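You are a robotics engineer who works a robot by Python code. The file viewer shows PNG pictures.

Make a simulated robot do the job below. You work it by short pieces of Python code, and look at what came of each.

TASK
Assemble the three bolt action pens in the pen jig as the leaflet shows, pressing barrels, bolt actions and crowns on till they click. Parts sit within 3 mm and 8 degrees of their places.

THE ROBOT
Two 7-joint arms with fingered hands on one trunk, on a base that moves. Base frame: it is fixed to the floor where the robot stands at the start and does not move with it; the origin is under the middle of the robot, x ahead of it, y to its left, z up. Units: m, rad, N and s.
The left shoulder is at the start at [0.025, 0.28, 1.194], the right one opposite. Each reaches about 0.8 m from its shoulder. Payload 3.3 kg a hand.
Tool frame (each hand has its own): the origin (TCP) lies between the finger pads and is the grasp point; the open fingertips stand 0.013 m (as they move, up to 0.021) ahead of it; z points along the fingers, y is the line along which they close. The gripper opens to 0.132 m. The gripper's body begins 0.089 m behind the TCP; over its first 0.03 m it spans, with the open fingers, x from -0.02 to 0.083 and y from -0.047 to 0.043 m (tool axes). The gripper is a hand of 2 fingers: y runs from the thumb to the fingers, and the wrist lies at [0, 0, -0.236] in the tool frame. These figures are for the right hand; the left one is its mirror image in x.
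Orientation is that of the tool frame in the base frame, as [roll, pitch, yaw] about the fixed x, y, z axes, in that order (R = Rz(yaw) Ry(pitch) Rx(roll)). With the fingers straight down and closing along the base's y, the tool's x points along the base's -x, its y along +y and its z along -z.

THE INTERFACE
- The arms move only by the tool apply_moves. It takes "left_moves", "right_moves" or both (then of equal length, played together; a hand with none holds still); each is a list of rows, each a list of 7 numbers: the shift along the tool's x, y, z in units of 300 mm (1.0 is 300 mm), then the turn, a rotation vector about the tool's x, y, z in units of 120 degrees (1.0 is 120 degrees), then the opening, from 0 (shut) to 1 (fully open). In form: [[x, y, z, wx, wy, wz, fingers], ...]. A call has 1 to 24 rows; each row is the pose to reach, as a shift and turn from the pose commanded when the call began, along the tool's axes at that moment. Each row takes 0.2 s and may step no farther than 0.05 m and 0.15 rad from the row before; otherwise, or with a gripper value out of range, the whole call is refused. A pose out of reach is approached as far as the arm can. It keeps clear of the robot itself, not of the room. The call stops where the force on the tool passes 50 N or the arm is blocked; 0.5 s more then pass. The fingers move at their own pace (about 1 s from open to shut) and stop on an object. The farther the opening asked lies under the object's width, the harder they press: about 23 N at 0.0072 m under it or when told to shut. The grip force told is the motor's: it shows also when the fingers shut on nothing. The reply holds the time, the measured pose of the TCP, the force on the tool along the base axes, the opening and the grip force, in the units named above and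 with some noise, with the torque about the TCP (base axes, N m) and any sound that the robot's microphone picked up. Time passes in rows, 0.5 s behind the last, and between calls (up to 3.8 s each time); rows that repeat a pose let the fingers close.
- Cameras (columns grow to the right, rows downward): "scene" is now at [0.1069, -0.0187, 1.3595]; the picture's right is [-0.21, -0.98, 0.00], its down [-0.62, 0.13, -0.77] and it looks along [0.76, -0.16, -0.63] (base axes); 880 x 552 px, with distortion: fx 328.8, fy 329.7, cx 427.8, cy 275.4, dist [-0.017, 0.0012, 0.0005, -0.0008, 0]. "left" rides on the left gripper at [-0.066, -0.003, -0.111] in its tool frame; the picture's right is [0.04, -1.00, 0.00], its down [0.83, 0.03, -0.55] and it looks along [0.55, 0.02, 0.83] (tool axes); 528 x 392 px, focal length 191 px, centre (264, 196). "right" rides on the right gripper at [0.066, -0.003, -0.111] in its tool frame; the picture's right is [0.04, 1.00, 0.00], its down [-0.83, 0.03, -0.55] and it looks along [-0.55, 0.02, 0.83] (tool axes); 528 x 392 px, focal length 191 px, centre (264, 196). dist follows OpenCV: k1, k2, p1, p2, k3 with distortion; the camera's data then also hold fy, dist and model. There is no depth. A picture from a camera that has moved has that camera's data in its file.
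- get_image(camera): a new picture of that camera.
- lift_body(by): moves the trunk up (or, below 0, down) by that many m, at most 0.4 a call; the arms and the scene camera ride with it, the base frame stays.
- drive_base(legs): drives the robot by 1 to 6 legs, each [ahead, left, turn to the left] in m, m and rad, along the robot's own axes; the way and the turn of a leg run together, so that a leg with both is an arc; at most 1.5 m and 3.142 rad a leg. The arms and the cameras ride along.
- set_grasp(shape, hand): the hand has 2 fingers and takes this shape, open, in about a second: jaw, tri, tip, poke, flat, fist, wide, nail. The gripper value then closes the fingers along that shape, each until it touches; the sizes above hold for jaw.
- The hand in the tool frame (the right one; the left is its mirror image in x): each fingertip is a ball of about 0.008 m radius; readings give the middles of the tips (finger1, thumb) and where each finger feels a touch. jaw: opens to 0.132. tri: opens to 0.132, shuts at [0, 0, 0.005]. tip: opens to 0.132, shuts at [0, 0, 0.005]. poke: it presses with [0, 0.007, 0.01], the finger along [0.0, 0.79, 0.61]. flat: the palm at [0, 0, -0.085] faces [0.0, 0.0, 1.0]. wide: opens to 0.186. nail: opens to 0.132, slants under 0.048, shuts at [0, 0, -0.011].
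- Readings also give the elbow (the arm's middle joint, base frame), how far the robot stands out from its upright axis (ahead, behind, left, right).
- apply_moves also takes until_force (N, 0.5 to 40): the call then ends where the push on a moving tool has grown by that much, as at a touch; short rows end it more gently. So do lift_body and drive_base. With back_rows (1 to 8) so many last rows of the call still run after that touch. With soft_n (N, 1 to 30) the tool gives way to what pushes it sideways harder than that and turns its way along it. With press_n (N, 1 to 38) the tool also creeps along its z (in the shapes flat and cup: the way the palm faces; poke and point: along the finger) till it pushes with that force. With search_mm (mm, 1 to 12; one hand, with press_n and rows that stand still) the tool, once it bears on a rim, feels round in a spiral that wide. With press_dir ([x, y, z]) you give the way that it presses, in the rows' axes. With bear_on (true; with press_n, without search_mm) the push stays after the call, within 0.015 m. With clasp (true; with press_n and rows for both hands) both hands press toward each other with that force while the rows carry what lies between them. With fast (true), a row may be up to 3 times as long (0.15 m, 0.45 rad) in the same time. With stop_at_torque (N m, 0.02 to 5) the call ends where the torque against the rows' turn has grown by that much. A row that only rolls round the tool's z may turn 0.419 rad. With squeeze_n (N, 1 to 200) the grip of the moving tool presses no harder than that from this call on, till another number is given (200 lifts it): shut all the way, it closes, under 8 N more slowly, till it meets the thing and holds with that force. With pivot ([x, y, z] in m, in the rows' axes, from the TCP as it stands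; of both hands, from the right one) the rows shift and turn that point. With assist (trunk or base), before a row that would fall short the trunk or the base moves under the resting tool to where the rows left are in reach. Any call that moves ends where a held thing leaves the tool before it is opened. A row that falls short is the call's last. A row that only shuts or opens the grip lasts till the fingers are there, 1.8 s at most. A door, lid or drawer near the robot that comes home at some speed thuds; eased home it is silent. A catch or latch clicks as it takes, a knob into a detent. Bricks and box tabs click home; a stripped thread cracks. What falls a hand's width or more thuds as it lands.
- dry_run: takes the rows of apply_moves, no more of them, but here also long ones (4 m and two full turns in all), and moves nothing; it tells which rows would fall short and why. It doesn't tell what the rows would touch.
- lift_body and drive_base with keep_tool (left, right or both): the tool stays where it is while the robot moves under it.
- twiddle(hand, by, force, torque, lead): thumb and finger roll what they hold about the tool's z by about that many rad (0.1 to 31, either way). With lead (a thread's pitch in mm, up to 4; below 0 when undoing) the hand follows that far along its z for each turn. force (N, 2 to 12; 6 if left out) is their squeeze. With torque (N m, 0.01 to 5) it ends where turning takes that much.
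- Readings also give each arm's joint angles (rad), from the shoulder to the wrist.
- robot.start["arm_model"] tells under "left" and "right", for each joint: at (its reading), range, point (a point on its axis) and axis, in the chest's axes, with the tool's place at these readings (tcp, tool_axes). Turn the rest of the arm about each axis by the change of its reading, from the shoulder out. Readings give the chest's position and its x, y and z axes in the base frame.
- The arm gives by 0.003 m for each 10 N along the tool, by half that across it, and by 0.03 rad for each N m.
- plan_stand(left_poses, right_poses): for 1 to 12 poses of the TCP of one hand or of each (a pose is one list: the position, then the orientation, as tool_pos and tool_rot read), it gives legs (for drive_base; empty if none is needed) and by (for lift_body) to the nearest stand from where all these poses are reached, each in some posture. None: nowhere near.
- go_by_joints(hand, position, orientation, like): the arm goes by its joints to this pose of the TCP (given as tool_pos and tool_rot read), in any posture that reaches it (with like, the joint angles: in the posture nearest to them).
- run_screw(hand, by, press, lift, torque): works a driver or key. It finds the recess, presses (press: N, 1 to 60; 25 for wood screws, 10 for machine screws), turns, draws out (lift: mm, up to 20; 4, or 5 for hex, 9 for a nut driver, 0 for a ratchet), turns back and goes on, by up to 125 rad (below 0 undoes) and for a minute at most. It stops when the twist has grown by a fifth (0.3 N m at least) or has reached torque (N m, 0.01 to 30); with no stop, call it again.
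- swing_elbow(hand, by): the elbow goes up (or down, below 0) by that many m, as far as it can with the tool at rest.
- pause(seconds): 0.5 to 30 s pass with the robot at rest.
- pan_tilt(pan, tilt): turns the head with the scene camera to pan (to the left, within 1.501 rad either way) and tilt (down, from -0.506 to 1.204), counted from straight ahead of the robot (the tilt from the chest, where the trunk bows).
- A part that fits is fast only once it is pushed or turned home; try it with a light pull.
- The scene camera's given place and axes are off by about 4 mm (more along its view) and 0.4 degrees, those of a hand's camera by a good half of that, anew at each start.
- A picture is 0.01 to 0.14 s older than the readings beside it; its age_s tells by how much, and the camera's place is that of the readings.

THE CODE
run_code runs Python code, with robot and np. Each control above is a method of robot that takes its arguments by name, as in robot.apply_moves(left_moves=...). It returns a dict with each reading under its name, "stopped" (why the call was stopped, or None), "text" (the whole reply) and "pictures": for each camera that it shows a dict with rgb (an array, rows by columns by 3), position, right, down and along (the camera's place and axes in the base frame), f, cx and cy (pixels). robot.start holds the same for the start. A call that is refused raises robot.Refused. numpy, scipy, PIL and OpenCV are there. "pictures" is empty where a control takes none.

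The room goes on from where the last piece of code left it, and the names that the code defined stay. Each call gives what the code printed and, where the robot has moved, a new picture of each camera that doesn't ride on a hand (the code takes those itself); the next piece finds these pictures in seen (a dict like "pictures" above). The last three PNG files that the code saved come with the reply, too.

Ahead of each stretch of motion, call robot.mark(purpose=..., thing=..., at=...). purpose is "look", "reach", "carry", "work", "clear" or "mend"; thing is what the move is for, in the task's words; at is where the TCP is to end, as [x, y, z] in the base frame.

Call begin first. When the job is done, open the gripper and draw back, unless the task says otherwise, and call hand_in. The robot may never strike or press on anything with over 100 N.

Request:
begin()

```text
The code runs in /workdir/runs/start0.
time_s: 0.0
left_tool_pos: [0.2636, 0.1072, 1.1696]
left_tool_rot: [3.141, -0.002, 3.142]
left_wrist_force: [0.0, -1.2, -0.2]
left_torque: [0.03, 0.0, -0.02]
left_width: 0.1319
left_gripper_force: 0.1
left_shape: jaw
left_fingertips: [[0.0005, 0.0738, 0.005], [-0.0007, -0.0751, 0.0042]]
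left_joint angles: [2.632, 0.209, -1.667, 1.848, -1.372, 1.004, -1.445]
left_elbow: [0.175, 0.3142, 1.4429]
right_tool_pos: [0.3528, -0.2058, 1.1541]
right_tool_rot: [3.139, 0.0, 3.141]
right_wrist_force: [-0.3, -0.7, -0.1]
right_torque: [0.0, -0.01, -0.03]
right_width: 0.1319
right_gripper_force: 0.1
right_shape: jaw
right_fingertips: [[0.0007, 0.0745, 0.0055], [-0.0001, -0.074, 0.0045]]
right_joint angles: [2.601, 0.326, -2.025, 1.662, -1.461, 0.92, 1.161]
right_elbow: [0.1856, -0.3506, 1.4269]
trunk travel left (down, up): [-0.475, 0.286]
robot x, y, heading: [0.0025, 0.0021, 0.001]
stands out: [0.402, 0.28, 0.365, 0.418]
chest position: [0.0094, -0.0009, 1.1927]
chest axes: [[0.9996, 0.0, -0.0289], [0.0, 1.0, 0.0004], [0.0289, -0.0004, 0.9996]]
head pan, tilt: [-0.211, 0.682]
at 0 s; pictures: scene
```

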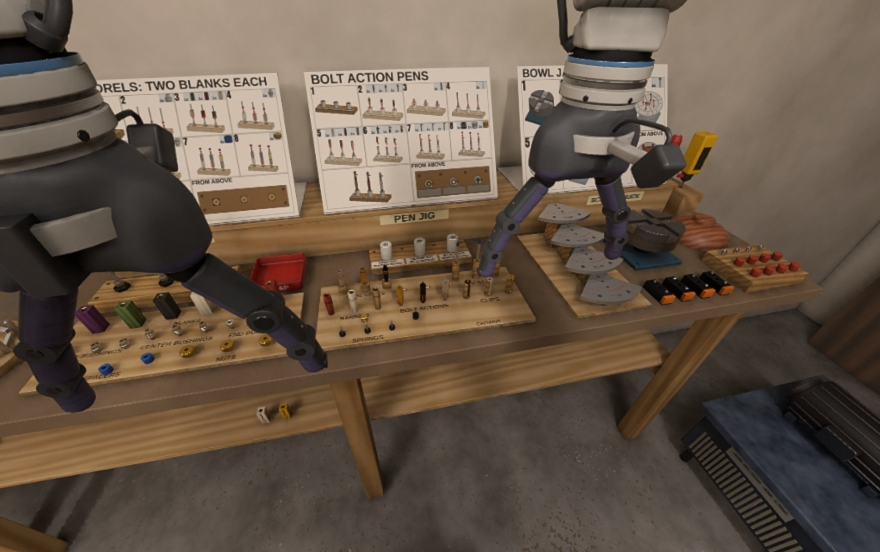

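```python
import numpy as np, cv2, json
from PIL import Image
print(robot.start.keys())
print({k:v for k,v in robot.start.items() if k not in ('pictures','text')})
for k,p in robot.start['pictures'].items():
    print(k,{a:b for a,b in p.items() if a!='rgb'})
r=robot.get_image(camera='scene')
print(r['text'])
p=r['pictures']['scene']
def crop(p,x0,y0,x1,y1,s,name):
    im=p['rgb'][y0:y1,x0:x1]
    im=cv2.resize(im,None,fx=s,fy=s,interpolation=cv2.INTER_CUBIC)
    Image.fromarray(im).save(name)
crop(p,295,55,510,225,6,'a.png')
crop(p,295,200,550,360,6,'b.png')
r=robot.get_image(camera='right')
crop(r['pictures']['right'],0,0,528,392,2,'c.png')
```

```text
dict_keys(['stopped', 'text', 'time_s', 'left_tool_pos', 'left_tool_rot', 'left_wrist_force', 'left_torque', 'left_width', 'left_gripper_force', 'left_shape', 'left_fingertips', 'left_joint angles', 'left_elbow', 'right_tool_pos', 'right_tool_rot', 'right_wrist_force', 'right_torque', 'right_width', 'right_gripper_force', 'right_shape', 'right_fingertips', 'right_joint angles', 'right_elbow', 'trunk travel left (down, up)', 'robot x, y, heading', 'stands out', 'chest position', 'chest axes', 'head pan, tilt', 'pictures', 'arm_model'])
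{'stopped': None, 'time_s': 0.0, 'left_tool_pos': [0.2636, 0.1072, 1.1696], 'left_tool_rot': [3.141, -0.002, 3.142], 'left_wrist_force': [0.0, -1.2, -0.2], 'left_torque': [0.03, 0.0, -0.02], 'left_width': 0.1319, 'left_gripper_force': 0.1, 'left_shape': 'jaw', 'left_fingertips': [[0.0005, 0.0738, 0.005], [-0.0007, -0.0751, 0.0042]], 'left_joint angles': [2.632, 0.209, -1.667, 1.848, -1.372, 1.004, -1.445], 'left_elbow': [0.175, 0.3142, 1.4429], 'right_tool_pos': [0.3528, -0.2058, 1.1541], 'right_tool_rot': [3.139, 0.0, 3.141], 'right_wrist_force': [-0.3, -0.7, -0.1], 'right_torque': [0.0, -0.01, -0.03], 'right_width': 0.1319, 'right_gripper_force': 0.1, 'right_shape': 'jaw', 'right_fingertips': [[0.0007, 0.0745, 0.0055], [-0.0001, -0.074, 0.0045]], 'right_joint angles': [2.601, 0.326, -2.025, 1.662, -1.461, 0.92, 1.161], 'right_elbow': [0.1856, -0.3506, 1.4269], 'trunk travel left (down, up)': [-0.475, 0.286], 'robot x, y, heading': [0.0025, 0.0021, 0.001], 'stands out': [0.402, 0.28, 0.365, 0.418], 'chest position': [0.0094, -0.0009, 1.1927], 'chest axes': [[0.9996, 0.0, -0.0289], [0.0, 1.0, 0.0004], [0.0289, -0.0004, 0.9996]], 'head pan, tilt': [-0.211, 0.682], 'arm_model': {'left': {'at': [2.63248, 0.20961, -1.66644, 1.84848, -1.37148, 1.00426, -1.44548], 'range': [[-1.15192, 2.96706], [-0.40143, 2.56563], [-2.56563, 2.56563], [0.03491, 2.51327], [-1.46608, 1.46608], [-2.00713, 2.00713], [-3.00197, 3.00197]], 'point': [[0.0164, 0.2146, 0.0008], [0.0164, 0.2807, 0.0008], [0.0578, 0.2989, 0.0755], [0.1597, 0.3138, 0.2537], [0.1833, 0.1152, 0.2574], [0.2437, 0.1077, 0.2212], [0.2454, 0.1077, 0.1663]], 'axis': [[0.0, -1.0, 0.0004], [-0.8747, 0.0002, 0.4847], [-0.4741, -0.2084, -0.8554], [0.861, 0.0932, -0.4999], [-0.5064, 0.0665, -0.8598], [0.1245, 0.9922, 0.0034], [-0.0307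, 0.0005, 0.9995]], 'slides': [False, False, False, False, False, False, False], 'tcp': [0.2509, 0.1076, -0.015], 'tool_axes': [[-0.9995, -0.0005, -0.0307], [-0.0005, 1.0, -0.0005], [0.0307, -0.0005, -0.9995]]}, 'right': {'at': [2.60072, 0.32568, -2.02476, 1.66086, -1.46084, 0.91944, 1.16117], 'range': [[-1.15192, 2.96706], [-0.40143, 2.56563], [-2.56563, 2.56563], [0.03491, 2.51327], [-1.46608, 1.46608], [-2.00713, 2.00713], [-3.00197, 3.00197]], 'point': [[0.0164, -0.2137, 0.001], [0.0164, -0.2798, 0.001], [0.0588, -0.3077, 0.0721], [0.1726, -0.3487, 0.2386], [0.2823, -0.182, 0.2514], [0.3352, -0.2044, 0.2102], [0.337, -0.2044, 0.1552]], 'axis': [[0.0, -1.0, 0.0004], [0.8588, -0.0002, -0.5123], [0.4854, -0.3196, 0.8138], [-0.6999, 0.4157, 0.5808], [0.5305, -0.2418, 0.8125], [0.3984, 0.9171, 0.0127], [0.0316, 0.0001, -0.9995]], 'slides': [False, False, False, False, False, False, False], 'tcp': [0.3427, -0.2044, -0.0261], 'tool_axes': [[-0.9995, 0.0003, -0.0316], [0.0003, 1.0, 0.0001], [0.0316, 0.0001, -0.9995]]}}}
scene {'position': array([ 0.1069, -0.0187,  1.3595]), 'right': array([-2.091e-01, -9.779e-01,  3.000e-04]), 'down': array([-0.6187,  0.1321, -0.7744]), 'along': array([ 0.7573, -0.1621, -0.6327]), 'f': 328.8, 'cx': 427.8, 'cy': 275.4, 'fy': 329.7, 'dist': array([-0.017 ,  0.0012,  0.0005, -0.0008,  0.    ]), 'model': 'radial', 'age_s': 0.028}
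right {'position': array([ 0.2886, -0.2072,  1.267 ]), 'right': array([-0.0409,  0.9992,  0.0018]), 'down': array([0.8331, 0.033 , 0.5521]), 'along': array([ 0.5515,  0.0241, -0.8338]), 'f': 190.8, 'cx': 264.0, 'cy': 196.0, 'age_s': 0.022}
left {'position': array([0.3303, 0.1046, 1.2794]), 'right': array([-0.0394, -0.9992,  0.0018]), 'down': array([-0.8313,  0.0338,  0.5547]), 'along': array([-0.5543,  0.0204, -0.832 ]), 'f': 190.8, 'cx': 264.0, 'cy': 196.0, 'age_s': 0.041}
taken
at 0 s; pictures: a.png, b.png, c.png
```

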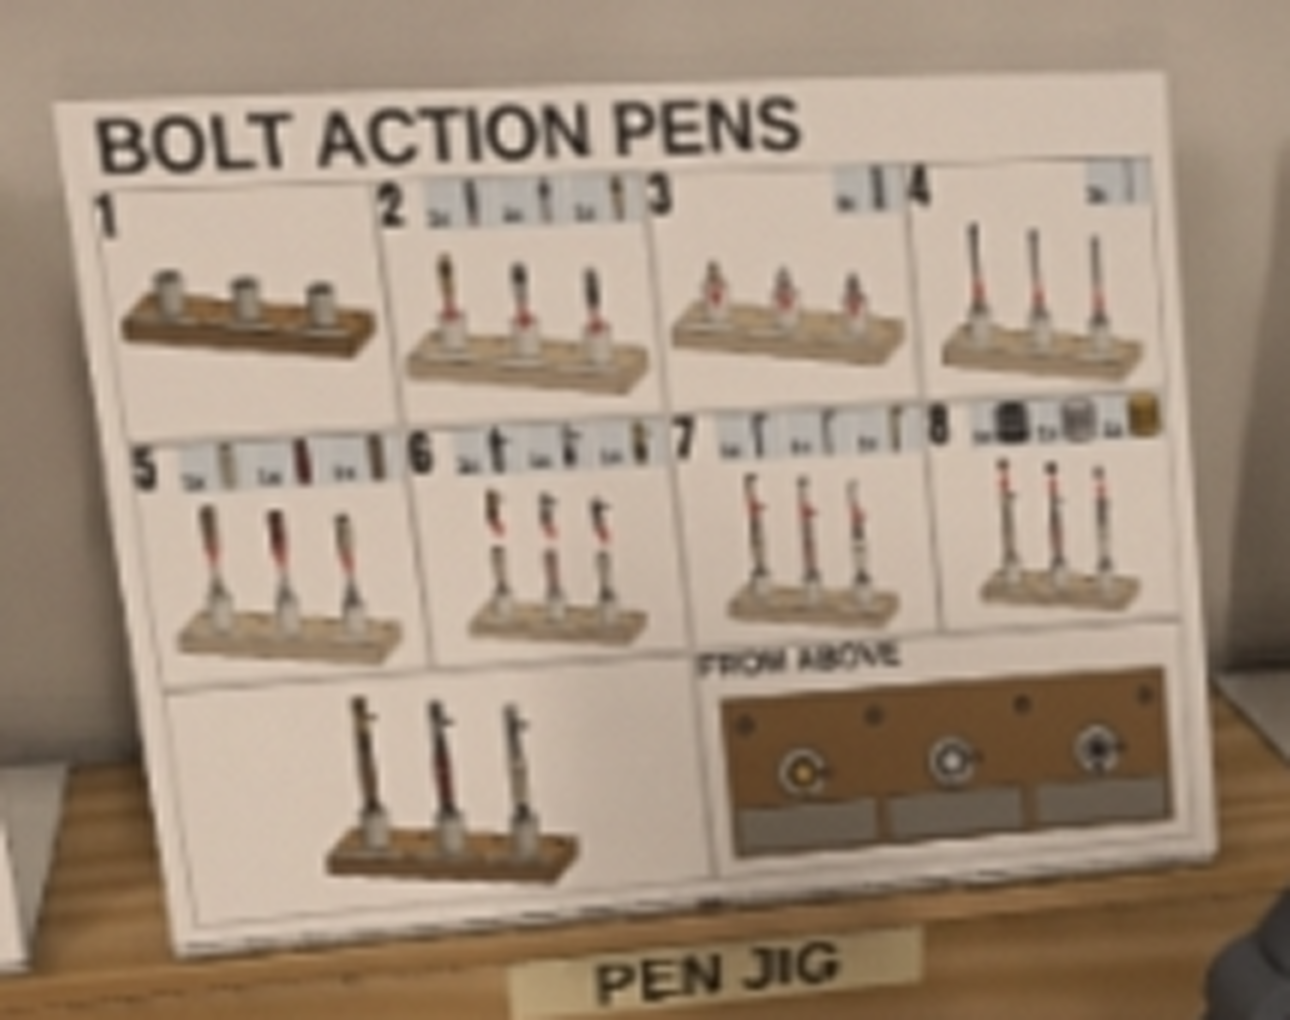

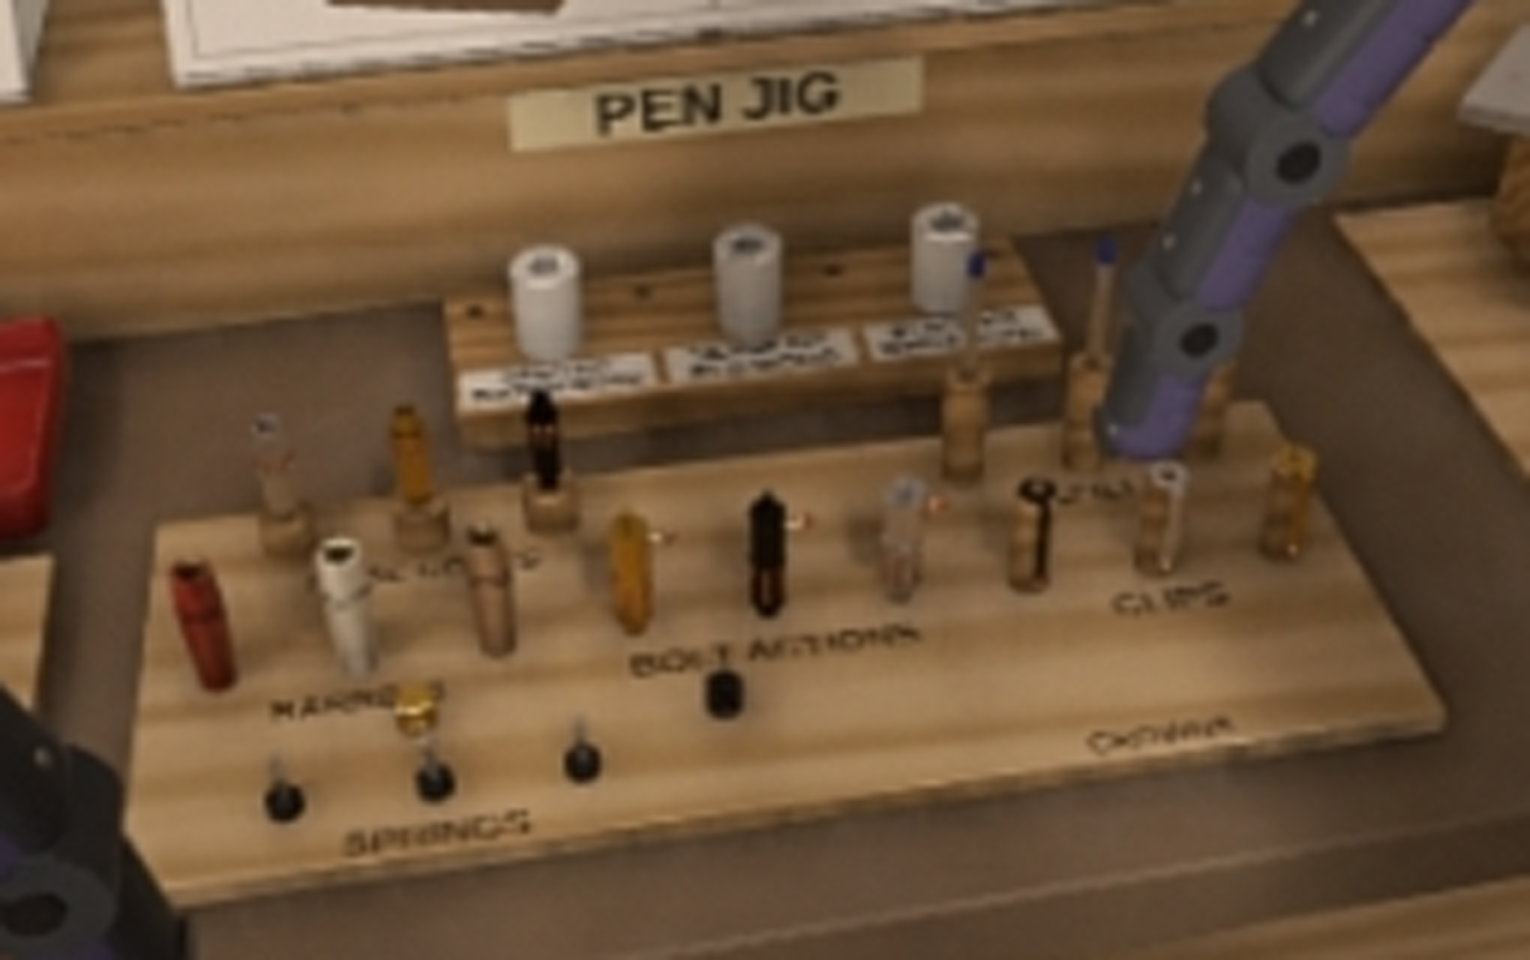

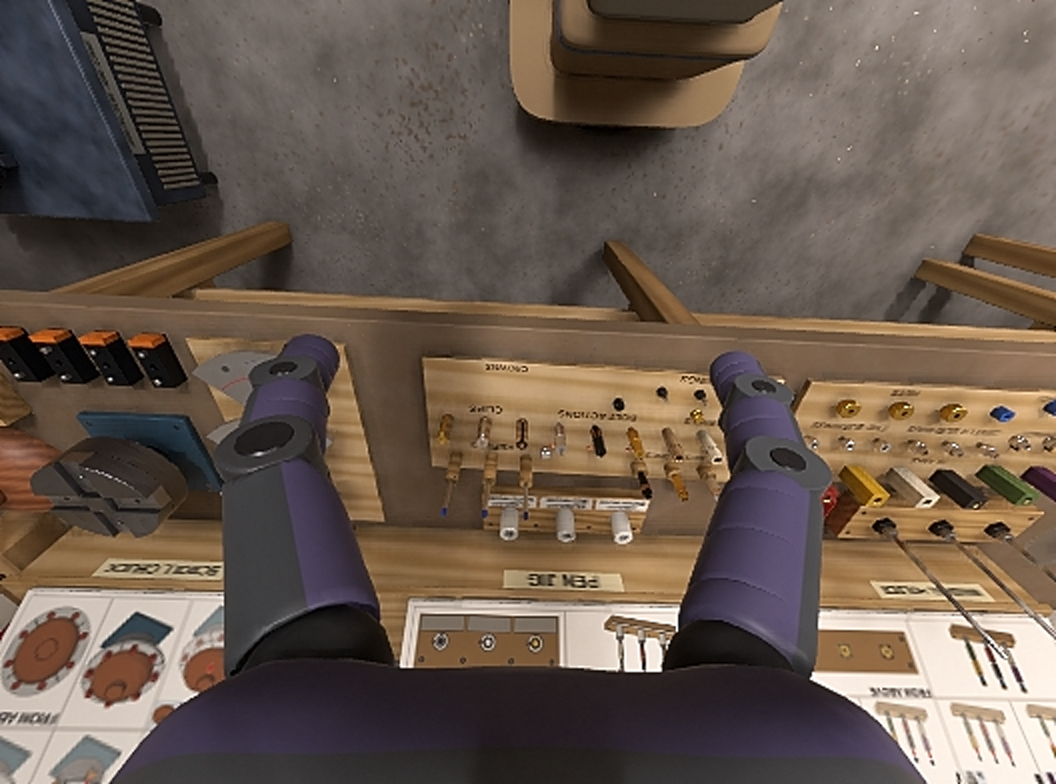

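```python
from scipy.spatial.transform import Rotation as Rot
def ray(p,u,v):
    fy=p.get('fy',p['f'])
    if 'dist' in p and p['dist'] is not None:
        K=np.array([[p['f'],0,p['cx']],[0,fy,p['cy']],[0,0,1]])
        x,y=cv2.undistortPoints(np.array([[[u,v]]],float),K,np.array(p['dist'],float))[0,0]
    else:
        x=(u-p['cx'])/p['f']; y=(v-p['cy'])/fy
    d=x*np.array(p['right'])+y*np.array(p['down'])+np.array(p['along'])
    return np.array(p['position']),d/np.linalg.norm(d)
def proj(p,X):
    X=np.atleast_2d(np.array(X,float))-np.array(p['position'])
    c=np.stack([X@np.array(p['right']),X@np.array(p['down']),X@np.array(p['along'])],1)
    x=c[:,0]/c[:,2]; y=c[:,1]/c[:,2]
    if 'dist' in p and p['dist'] is not None:
        k1,k2,p1,p2,k3=p['dist']; r2=x*x+y*y
        f=1+k1*r2+k2*r2**2+k3*r2**3
        x,y=x*f+2*p1*x*y+p2*(r2+2*x*x), y*f+p1*(r2+2*y*y)+2*p2*x*y
    return np.stack([x*p['f']+p['cx'],y*p.get('fy',p['f'])+p['cy']],1)
def onz(p,u,v,z):
    o,d=ray(p,u,v); return o+d*(z-o[2])/d[2]
def tri(obs):
    A=np.zeros((3,3));b=np.zeros(3);rs=[]
    for p,u,v in obs:
        o,d=ray(p,u,v);M=np.eye(3)-np.outer(d,d);A+=M;b+=M@o;rs.append((o,M))
    X=np.linalg.solve(A,b)
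    return X,[float(np.linalg.norm(M@(X-o))) for o,M in rs]
def shot(cam,n=1):
    ps=[robot.get_image(camera=cam)['pictures'][cam] for i in range(n)]
    p=dict(ps[-1]); p['rgb']=np.clip(np.mean([q['rgb'].astype(float) for q in ps],0)+.5,0,255).astype(np.uint8)
    for k in ('position','right','down','along'): p[k]=np.mean([q[k] for q in ps],0)
    return p
np.set_printoptions(precision=4,suppress=True,linewidth=160)
S0=shot('scene',8); R0=shot('right',8); L0=shot('left',2)
# pixel corners
def cpx(x,y,x0,y0,s): return ((x+.5)/s-.5+x0,(y+.5)/s-.5+y0)
pairs={'cupL':((545,265),(624,536)),'cupM':((747,245),(566,535)),'cupR':((945,222),(509,533)),
 'boardFR':((1445,712),(423,357)),'crownK':((724,690),(618,405)),'crownG':((415,708),(698,416))}
for k,(a,b) in pairs.items():
    print(k,tri([(S0,*cpx(*a,295,200,6)),(R0,*cpx(*b,0,0,2))]))
crop(S0,295,55,510,225,6,'a.png')
crop(S0,230,220,550,360,5,'b.png')
crop(R0,190,160,400,290,6,'c.png')
```

```text
cupL (array([ 0.7408, -0.0556,  0.9379]), [0.0016971949307155304, 0.0016971949307153574])
cupM (array([ 0.7478, -0.1351,  0.9325]), [0.0009277703667820015, 0.0009277703667822587])
cupR (array([ 0.7447, -0.2148,  0.9342]), [0.001234051111241454, 0.0012340511112413346])
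boardFR (array([ 0.4935, -0.3149,  0.8932]), [4.08199039543174e-05, 4.08199039541724e-05])
crownK (array([ 0.5484, -0.0887,  0.8959]), [0.0007074117432553666, 0.0007074117432554281])
crownG (array([0.5585, 0.0096, 0.899 ]), [0.0005420231674609543, 0.0005420231674608918])
at 0 s; pictures: a.png, b.png, c.png
```

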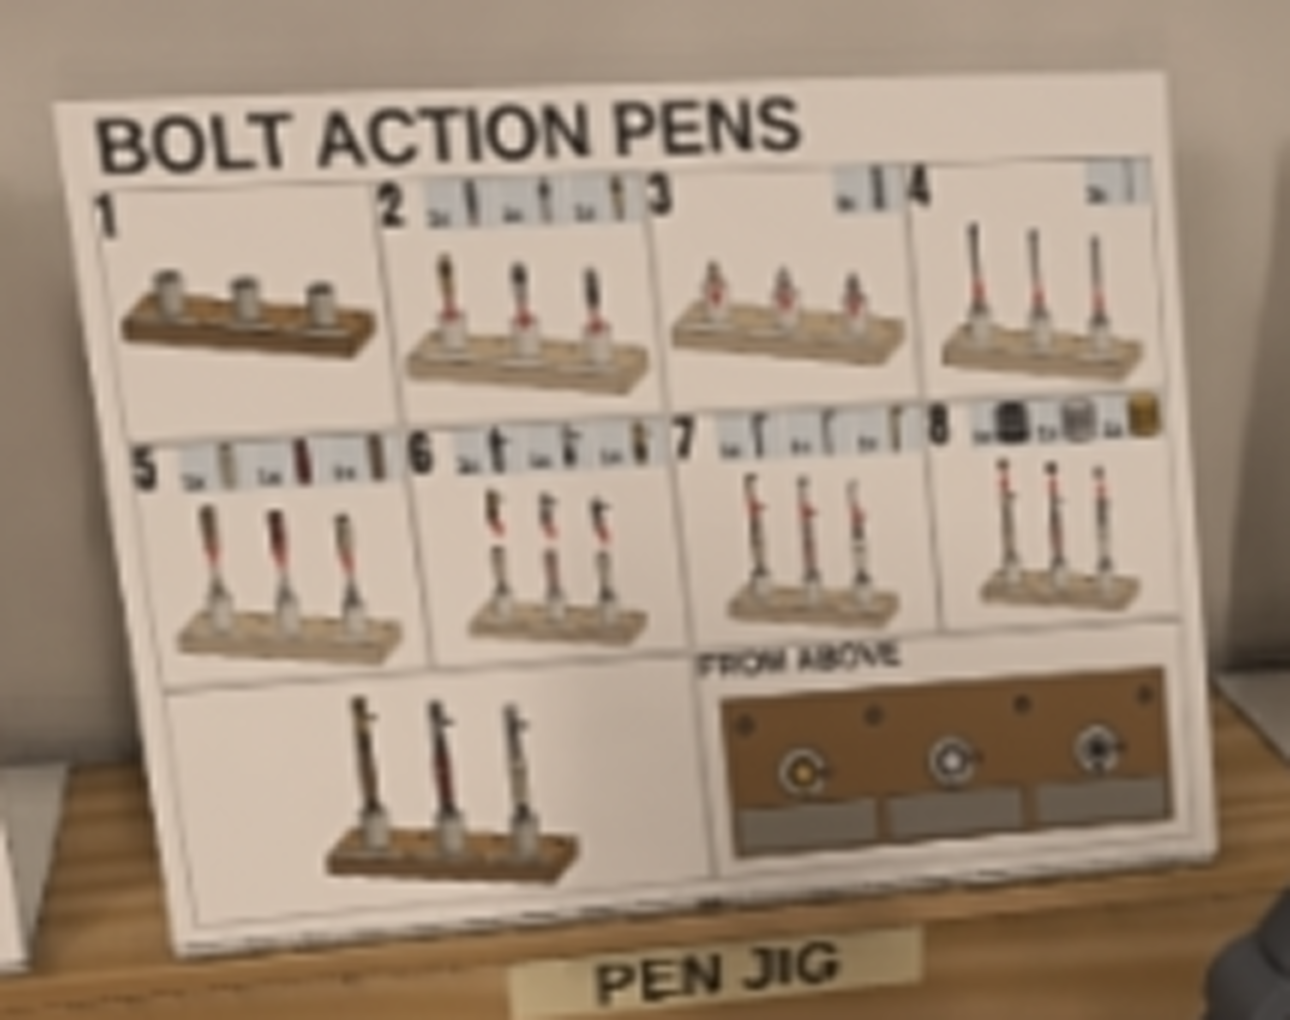

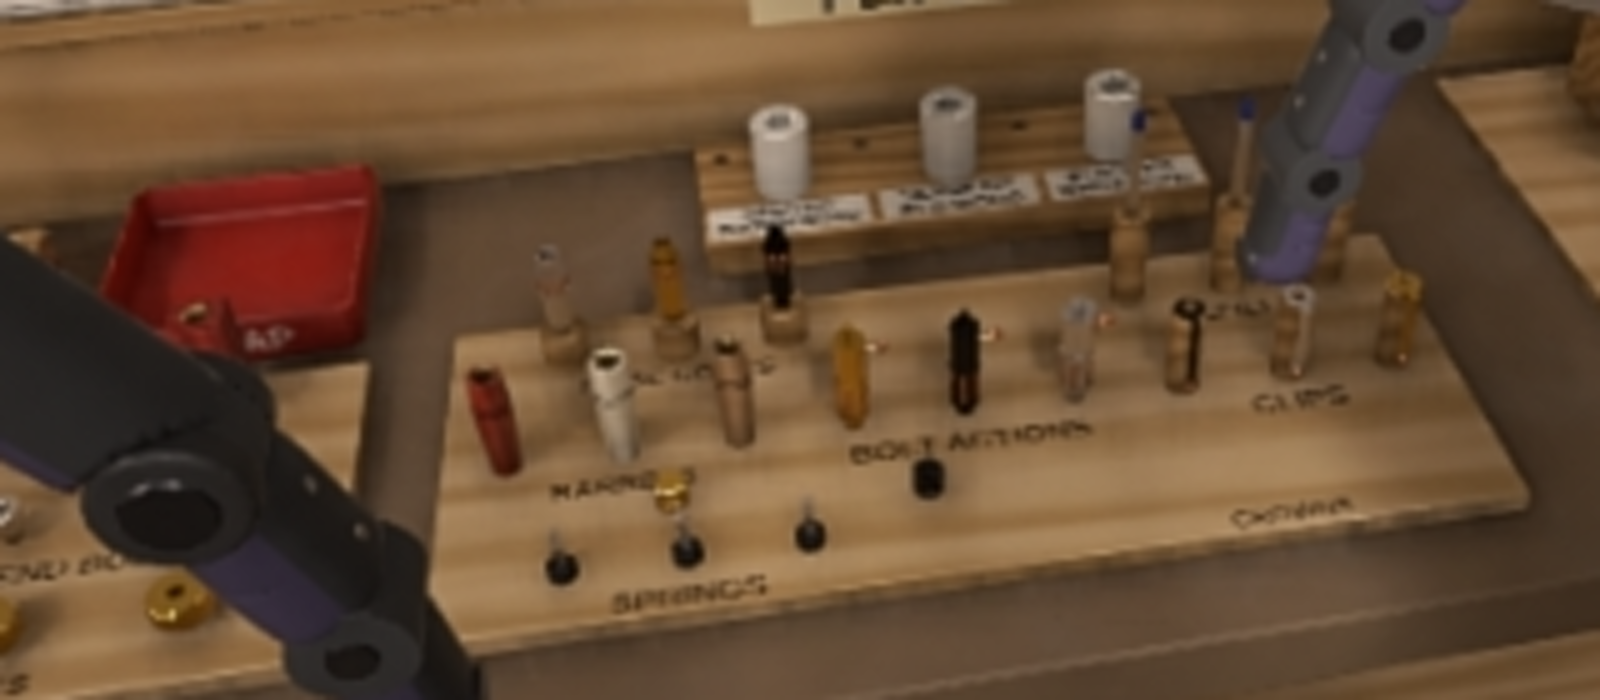

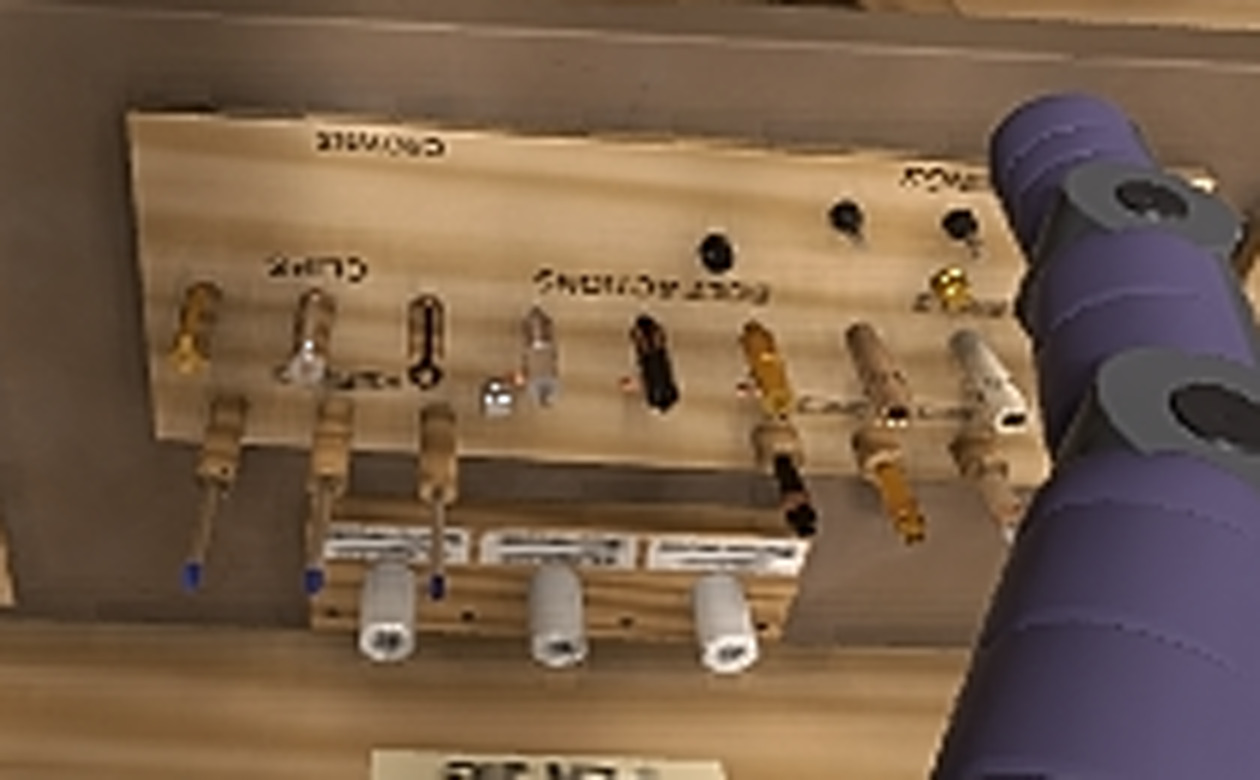

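```python
crop(S0,0,0,880,552,2,'a.png'); crop(R0,0,0,528,392,3,'b.png'); crop(L0,0,0,528,392,2,'c.png')
for yaw in (np.pi,):
    poses=[[0.745,-0.055,0.97,np.pi,0,yaw],[0.745,-0.215,0.97,np.pi,0,yaw],[0.745,-0.055,1.14,np.pi,0,yaw],[0.745,-0.215,1.14,np.pi,0,yaw],[0.52,0.06,0.9,np.pi,0,yaw],[0.6,-0.3,0.93,np.pi,0,yaw],[0.65,0.06,0.95,np.pi,0,yaw]]
    r=robot.plan_stand(right_poses=poses); print(r['text'])
    r=robot.plan_stand(left_poses=poses); print(r['text'])
    r=robot.plan_stand(left_poses=poses[:4],right_poses=poses[:4]); print(r['text'])
print(onz(S0,335,380,0.85),onz(S0,600,345,0.85), onz(S0,375,497,0),onz(S0,630,437,0))
print(tri([(S0,375,497),(R0,305,122)]),tri([(S0,630,437),(R0,143,117)]))
```

```text
legs: [[0.225, 0.15, 0.0], [0.0, 0.0, 0.262]]
by: 0.1
legs: [[0.3, -0.375, 0.0]]
by: 0.1
legs: None
by: None
[0.4661 0.0719 0.85  ] [ 0.4367 -0.434   0.85  ] [0.5446 0.0813 0.    ] [ 0.5362 -0.9622  0.    ]
(array([ 0.5755,  0.088 , -0.0984]), [0.0008621394145714876, 0.0008621394145713489]) (array([ 0.5776, -1.02  , -0.1003]), [0.014726305576622746, 0.01472630557662241])
at 0 s; pictures: scene, a.png, b.png, c.png
```

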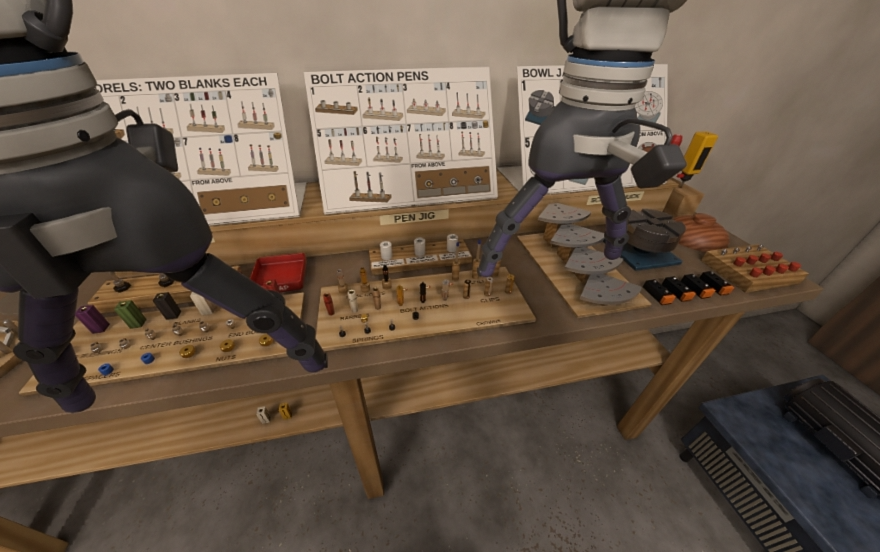

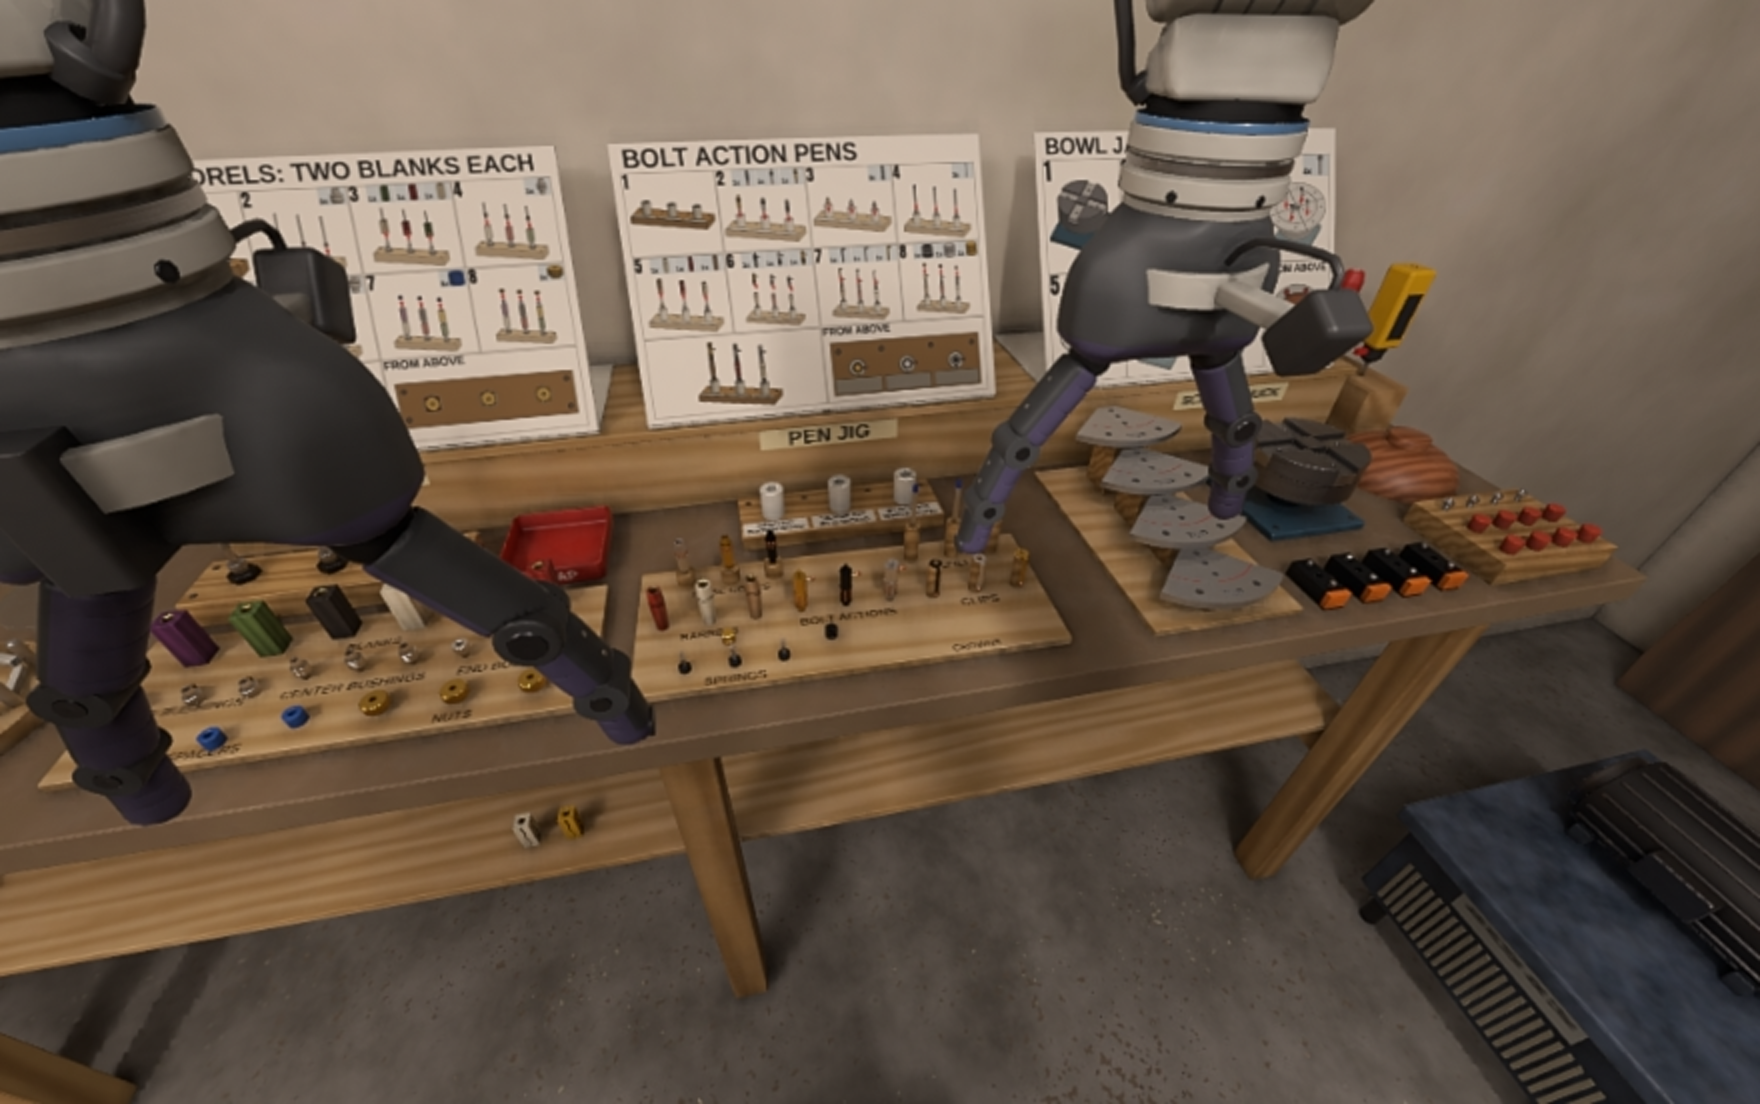

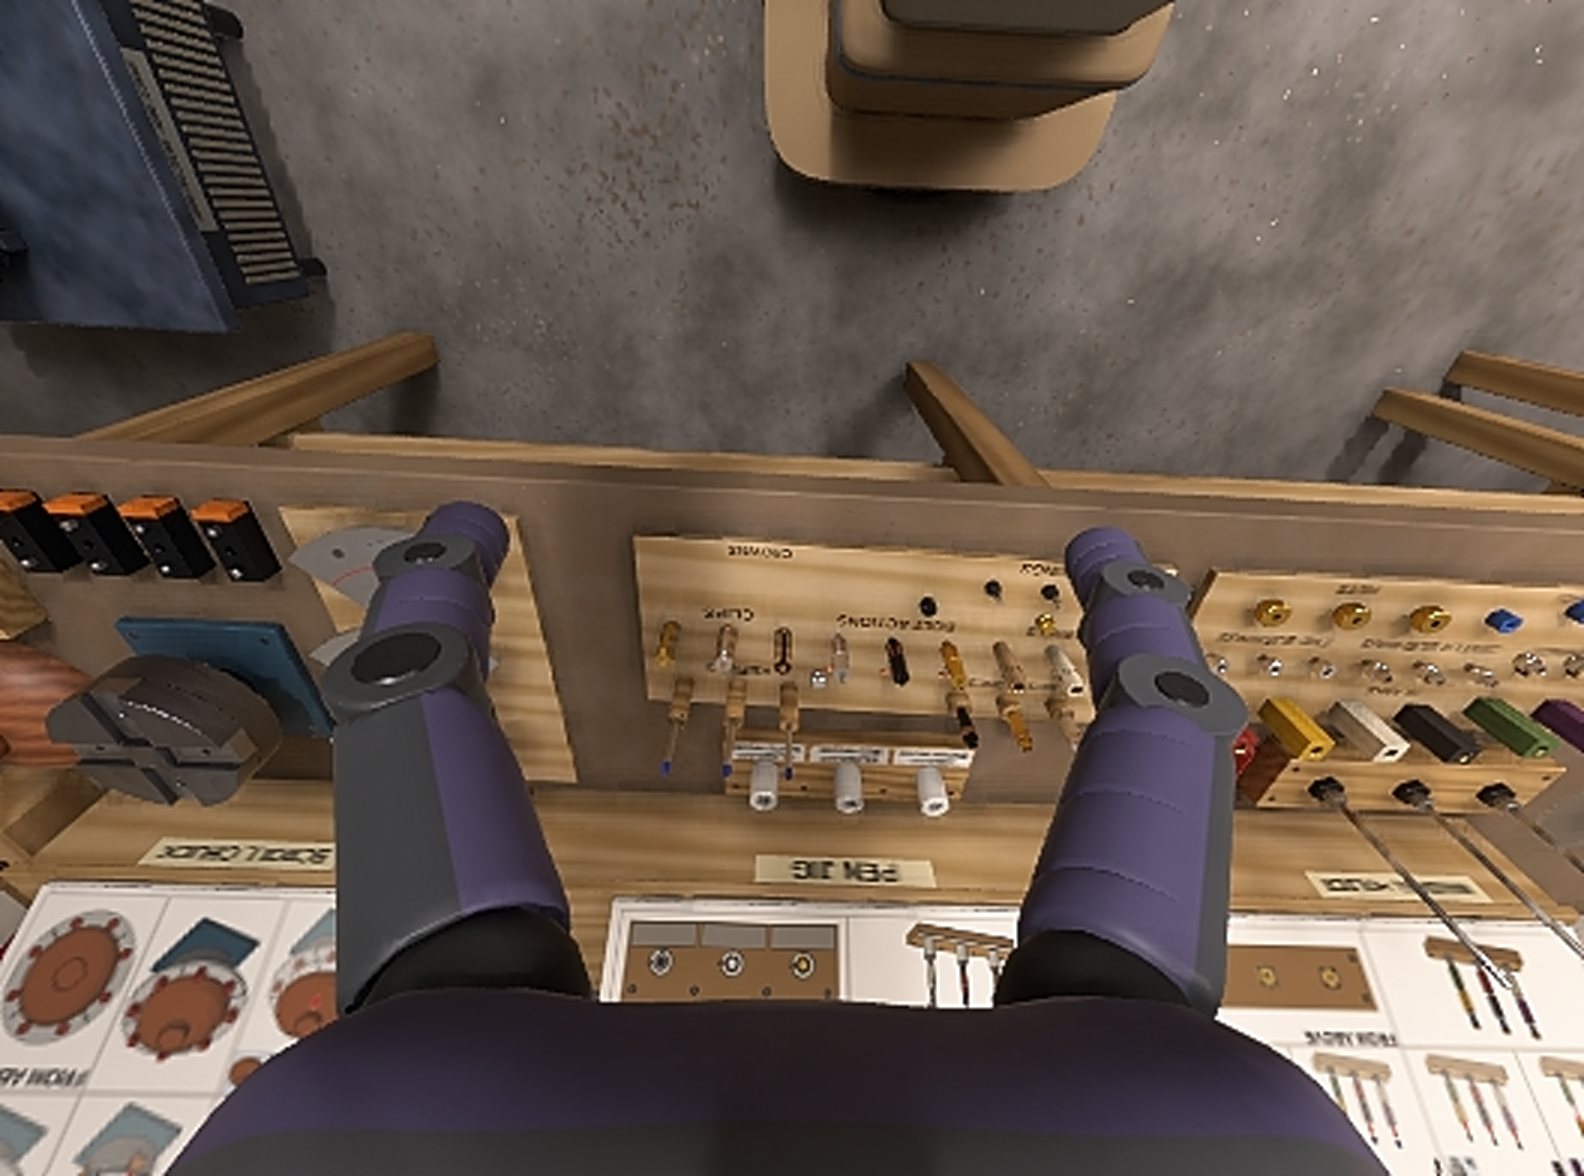

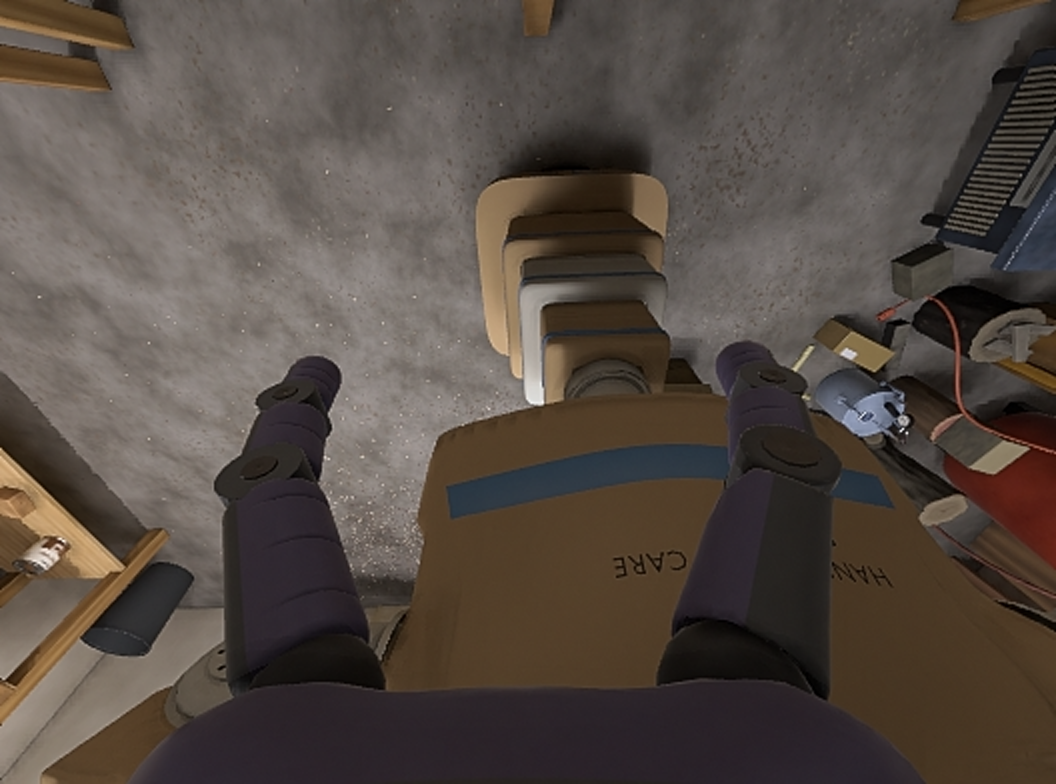

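```python
from scipy.optimize import least_squares
AM=robot.start['arm_model']
def fk(side,q):
    m=AM[side]; R=np.eye(3); t=np.zeros(3); pts=[]
    for i in range(7):
        a=np.array(m['axis'][i]); a/=np.linalg.norm(a); p=np.array(m['point'][i])
        pts.append(R@p+t)
        Ri=Rot.from_rotvec(a*(q[i]-m['at'][i])).as_matrix()
        t=R@(p-Ri@p)+t; R=R@Ri
    return R@np.array(m['tcp'])+t, R@np.array(m['tool_axes']).T, pts
def ik(side,P,Rt,cp,cR,q0=None,margin=0.05):
    m=AM[side]; rg=np.array(m['range']); q0=np.array(m['at']) if q0 is None else np.array(q0)
    lo=rg[:,0]+margin; hi=rg[:,1]-margin
    Pc=cR.T@(np.array(P)-cp); Rc=cR.T@Rt
    def f(q):
        p,R,_=fk(side,q)
        return np.r_[(p-Pc)*10,Rot.from_matrix(R@Rc.T).as_rotvec(),0.003*(q-q0)]
    s=least_squares(f,np.clip(q0,lo+1e-4,hi-1e-4),bounds=(lo,hi),max_nfev=60)
    return s.x,np.linalg.norm(s.fun[:3])/10,np.linalg.norm(s.fun[3:6])
def Rdown(yaw): return Rot.from_euler('xyz',[np.pi,0,np.pi+yaw]).as_matrix()
cR0=np.array(robot.start['chest axes']).T; cp0=np.array(robot.start['chest position'])
print(cR0)
# base front
for z in (0.1,0.2,0.3): print(z,onz(L0,290,86,z),onz(R0,315,63,z))
pts=[[0.745,-0.055,0.96],[0.745,-0.215,0.96],[0.745,-0.055,1.16],[0.745,-0.215,1.16],[0.52,0.06,0.9],[0.52,-0.04,0.9],[0.6,-0.3,0.93],[0.65,0.06,0.95],[0.65,-0.3,1.1]]
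for (bx,by,hd,lift) in [(0.225,0.15,0.262,0.1),(0.25,0.12,0,0.1),(0.25,0.05,0.2,0.1),(0.25,0.0,0.3,0.1),(0.25,0.1,0.2,0.05)]:
    Rz=Rot.from_euler('z',hd).as_matrix(); cp=np.array([bx,by,lift])+Rz@cp0; cR=Rz@cR0
    print(bx,by,hd,lift)
    for yaw in (0,np.pi/2):
        out=[ik('right',p,Rdown(yaw),cp,cR) for p in pts]
        print('  yaw',round(yaw,2),[round(o[1]*1000) for o in out],[round(o[2],2) for o in out],'elb',[round(o[0][3],2) for o in out],'q7',[round(o[0][6],1) for o in out])
```

```text
[[ 0.9996  0.      0.0289]
 [ 0.      1.     -0.0004]
 [-0.0289  0.0004  0.9996]]
0.1 [ 0.2479 -0.0339  0.1   ] [0.2501 0.0497 0.1   ]
0.2 [ 0.2549 -0.0222  0.2   ] [0.2534 0.0277 0.2   ]
0.3 [ 0.2619 -0.0104  0.3   ] [0.2567 0.0057 0.3   ]
0.225 0.15 0.262 0.1
  yaw 0 [0, 0, 0, 3, 0, 0, 0, 0, 61] [np.float64(0.0), np.float64(0.0), np.float64(0.0), np.float64(0.07), np.float64(0.0), np.float64(0.0), np.float64(0.0), np.float64(0.0), np.float64(0.08)] elb [np.float64(1.45), np.float64(1.4), np.float64(1.34), np.float64(1.38), np.float64(2.17), np.float64(2.37), np.float64(1.88), np.float64(1.76), np.float64(1.58)] q7 [np.float64(1.2), np.float64(0.8), np.float64(1.0), np.float64(0.6), np.float64(2.1), np.float64(1.9), np.float64(0.6), np.float64(1.6), np.float64(0.5)]
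  yaw 1.57 [0, 0, 0, 3, 0, 0, 0, 0, 61] [np.float64(0.0), np.float64(0.0), np.float64(0.0), np.float64(0.07), np.float64(0.0), np.float64(0.0), np.float64(0.0), np.float64(0.0), np.float64(0.08)] elb [np.float64(1.49), np.float64(1.4), np.float64(1.4), np.float64(1.38), np.float64(2.17), np.float64(2.37), np.float64(1.88), np.float64(1.78), np.float64(1.58)] q7 [np.float64(-0.3), np.float64(-0.8), np.float64(-0.5), np.float64(-1.0), np.float64(0.5), np.float64(0.3), np.float64(-1.0), np.float64(0.1), np.float64(-1.0)]
0.25 0.12 0 0.1
  yaw 0 [0, 0, 0, 0, 0, 0, 0, 0, 0] [np.float64(0.0), np.float64(0.0), np.float64(0.0), np.float64(0.0), np.float64(0.0), np.float64(0.0), np.float64(0.0), np.float64(0.0), np.float64(0.0)] elb [np.float64(1.04), np.float64(1.13), np.float64(0.98), np.float64(0.9), np.float64(1.87), np.float64(2.13), np.float64(1.83), np.float64(1.37), np.float64(1.62)] q7 [np.float64(1.1), np.float64(0.8), np.float64(1.0), np.float64(0.5), np.float64(1.9), np.float64(1.8), np.float64(0.8), np.float64(1.5), np.float64(0.7)]
  yaw 1.57 [0, 0, 0, 0, 0, 0, 0, 0, 0] [np.float64(0.0), np.float64(0.0), np.float64(0.0), np.float64(0.0), np.float64(0.0), np.float64(0.0), np.float64(0.0), np.float64(0.0), np.float64(0.0)] elb [np.float64(1.11), np.float64(1.16), np.float64(0.99), np.float64(0.91), np.float64(1.89), np.float64(2.14), np.float64(1.83), np.float64(1.44), np.float64(1.63)] q7 [np.float64(-0.3), np.float64(-0.7), np.float64(-0.6), np.float64(-1.1), np.float64(0.4), np.float64(0.3), np.float64(-0.8), np.float64(0.1), np.float64(-0.9)]
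0.25 0.05 0.2 0.1
  yaw 0 [0, 0, 0, 0, 0, 0, 0, 0, 0] [np.float64(0.0), np.float64(0.0), np.float64(0.0), np.float64(0.0), np.float64(0.0), np.float64(0.0), np.float64(0.0), np.float64(0.0), np.float64(0.0)] elb [np.float64(1.31), np.float64(1.53), np.float64(1.21), np.float64(1.43), np.float64(1.83), np.float64(2.18), np.float64(2.16), np.float64(1.43), np.float64(2.01)] q7 [np.float64(1.3), np.float64(1.1), np.float64(1.2), np.float64(0.9), np.float64(2.1), np.float64(2.1), np.float64(1.1), np.float64(1.7), np.float64(1.0)]
  yaw 1.57 [0, 0, 0, 0, 0, 0, 0, 0, 0] [np.float64(0.0), np.float64(0.0), np.float64(0.0), np.float64(0.0), np.float64(0.0), np.float64(0.0), np.float64(0.0), np.float64(0.0), np.float64(0.0)] elb [np.float64(1.38), np.float64(1.56), np.float64(1.32), np.float64(1.48), np.float64(1.85), np.float64(2.18), np.float64(2.16), np.float64(1.49), np.float64(2.01)] q7 [np.float64(-0.1), np.float64(-0.4), np.float64(-0.2), np.float64(-0.6), np.float64(0.6), np.float64(0.6), np.float64(-0.5), np.float64(0.3), np.float64(-0.5)]
0.25 0.0 0.3 0.1
  yaw 0 [0, 0, 0, 0, 0, 0, 0, 0, 0] [np.float64(0.0), np.float64(0.0), np.float64(0.0), np.float64(0.0), np.float64(0.0), np.float64(0.0), np.float64(0.0), np.float64(0.0), np.float64(0.0)] elb [np.float64(1.36), np.float64(1.67), np.float64(1.26), np.float64(1.58), np.float64(1.72), np.float64(2.12), np.float64(2.31), np.float64(1.37), np.float64(2.18)] q7 [np.float64(1.5), np.float64(1.2), np.float64(1.3), np.float64(1.1), np.float64(2.2), np.float64(2.3), np.float64(1.3), np.float64(1.8), np.float64(1.3)]
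  yaw 1.57 [0, 0, 0, 0, 0, 0, 0, 0, 0] [np.float64(0.0), np.float64(0.0), np.float64(0.0), np.float64(0.0), np.float64(0.0), np.float64(0.0), np.float64(0.0), np.float64(0.0), np.float64(0.0)] elb [np.float64(1.42), np.float64(1.7), np.float64(1.38), np.float64(1.62), np.float64(1.75), np.float64(2.13), np.float64(2.31), np.float64(1.43), np.float64(2.19)] q7 [np.float64(0.0), np.float64(-0.3), np.float64(-0.1), np.float64(-0.4), np.float64(0.7), np.float64(0.7), np.float64(-0.2), np.float64(0.4), np.float64(-0.3)]
0.25 0.1 0.2 0.05
  yaw 0 [0, 0, 0, 1, 0, 0, 0, 0, 36] [np.float64(0.0), np.float64(0.0), np.float64(0.0), np.float64(0.04), np.float64(0.0), np.float64(0.0), np.float64(0.0), np.float64(0.0), np.float64(0.13)] elb [np.float64(1.46), np.float64(1.55), np.float64(1.2), np.float64(1.35), np.float64(2.12), np.float64(2.42), np.float64(2.14), np.float64(1.68), np.float64(2.02)] q7 [np.float64(1.3), np.float64(0.9), np.float64(1.0), np.float64(0.7), np.float64(2.2), np.float64(2.2), np.float64(0.9), np.float64(1.7), np.float64(1.0)]
  yaw 1.57 [0, 0, 0, 1, 0, 0, 0, 0, 36] [np.float64(0.0), np.float64(0.0), np.float64(0.0), np.float64(0.04), np.float64(0.0), np.float64(0.0), np.float64(0.0), np.float64(0.0), np.float64(0.13)] elb [np.float64(1.52), np.float64(1.56), np.float64(1.28), np.float64(1.35), np.float64(2.12), np.float64(2.42), np.float64(2.14), np.float64(1.71), np.float64(2.02)] q7 [np.float64(-0.2), np.float64(-0.6), np.float64(-0.4), np.float64(-0.9), np.float64(0.7), np.float64(0.6), np.float64(-0.7), np.float64(0.2), np.float64(-0.6)]
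at 0 s; pictures: none, as the robot has not moved
```

```python
robot.mark(purpose='reach',thing='pen jig and its parts',at=[0.61,-0.05,1.154])
r=robot.drive_base(legs=[[0.22,0.085,0.13]])
print(r['text'])
S1=shot('scene',8); R1=shot('right',8)
crop(R1,0,0,528,392,3,'b.png')
print(proj(S1,[[0.95,0.05,1.25],[0.9,-0.33,1.0]]))
crop(S1,340,20,720,260,4,'a.png')
```

```text
time_s: 2.6
left_tool_pos: [0.4613, 0.2396, 1.1688]
left_tool_rot: [-3.141, -0.002, -3.012]
left_wrist_force: [-0.2, -0.2, 0.4]
left_torque: [0.0, 0.0, 0.0]
left_width: 0.1319
left_gripper_force: 0.0
left_shape: jaw
left_fingertips: [[0.0005, 0.0738, 0.005], [-0.0007, -0.0751, 0.0042]]
left_joint angles: [2.634, 0.208, -1.669, 1.845, -1.372, 1.005, -1.449]
left_elbow: [0.3488, 0.431, 1.4415]
right_tool_pos: [0.5923, -0.0588, 1.1542]
right_tool_rot: [3.141, -0.002, -3.011]
right_wrist_force: [0.0, 0.4, 0.3]
right_torque: [-0.05, -0.01, 0.0]
right_width: 0.1319
right_gripper_force: 0.0
right_shape: jaw
right_fingertips: [[0.0007, 0.0745, 0.0055], [-0.0001, -0.074, 0.0045]]
right_joint angles: [2.599, 0.325, -2.026, 1.66, -1.461, 0.92, 1.159]
right_elbow: [0.4443, -0.2218, 1.4268]
trunk travel left (down, up): [-0.475, 0.286]
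robot x, y, heading: [0.2095, 0.1008, 0.127]
stands out: [0.403, 0.294, 0.364, 0.418]
chest position: [0.2219, 0.1001, 1.1937]
chest axes: [[0.9911, 0.1301, -0.0294], [-0.1302, 0.9915, 0.0003], [0.0291, 0.0036, 0.9996]]
head pan, tilt: [-0.211, 0.682]
[[424.5856  90.6756]
 [603.8602 224.996 ]]
at 3 s; pictures: scene, b.png, a.png
```

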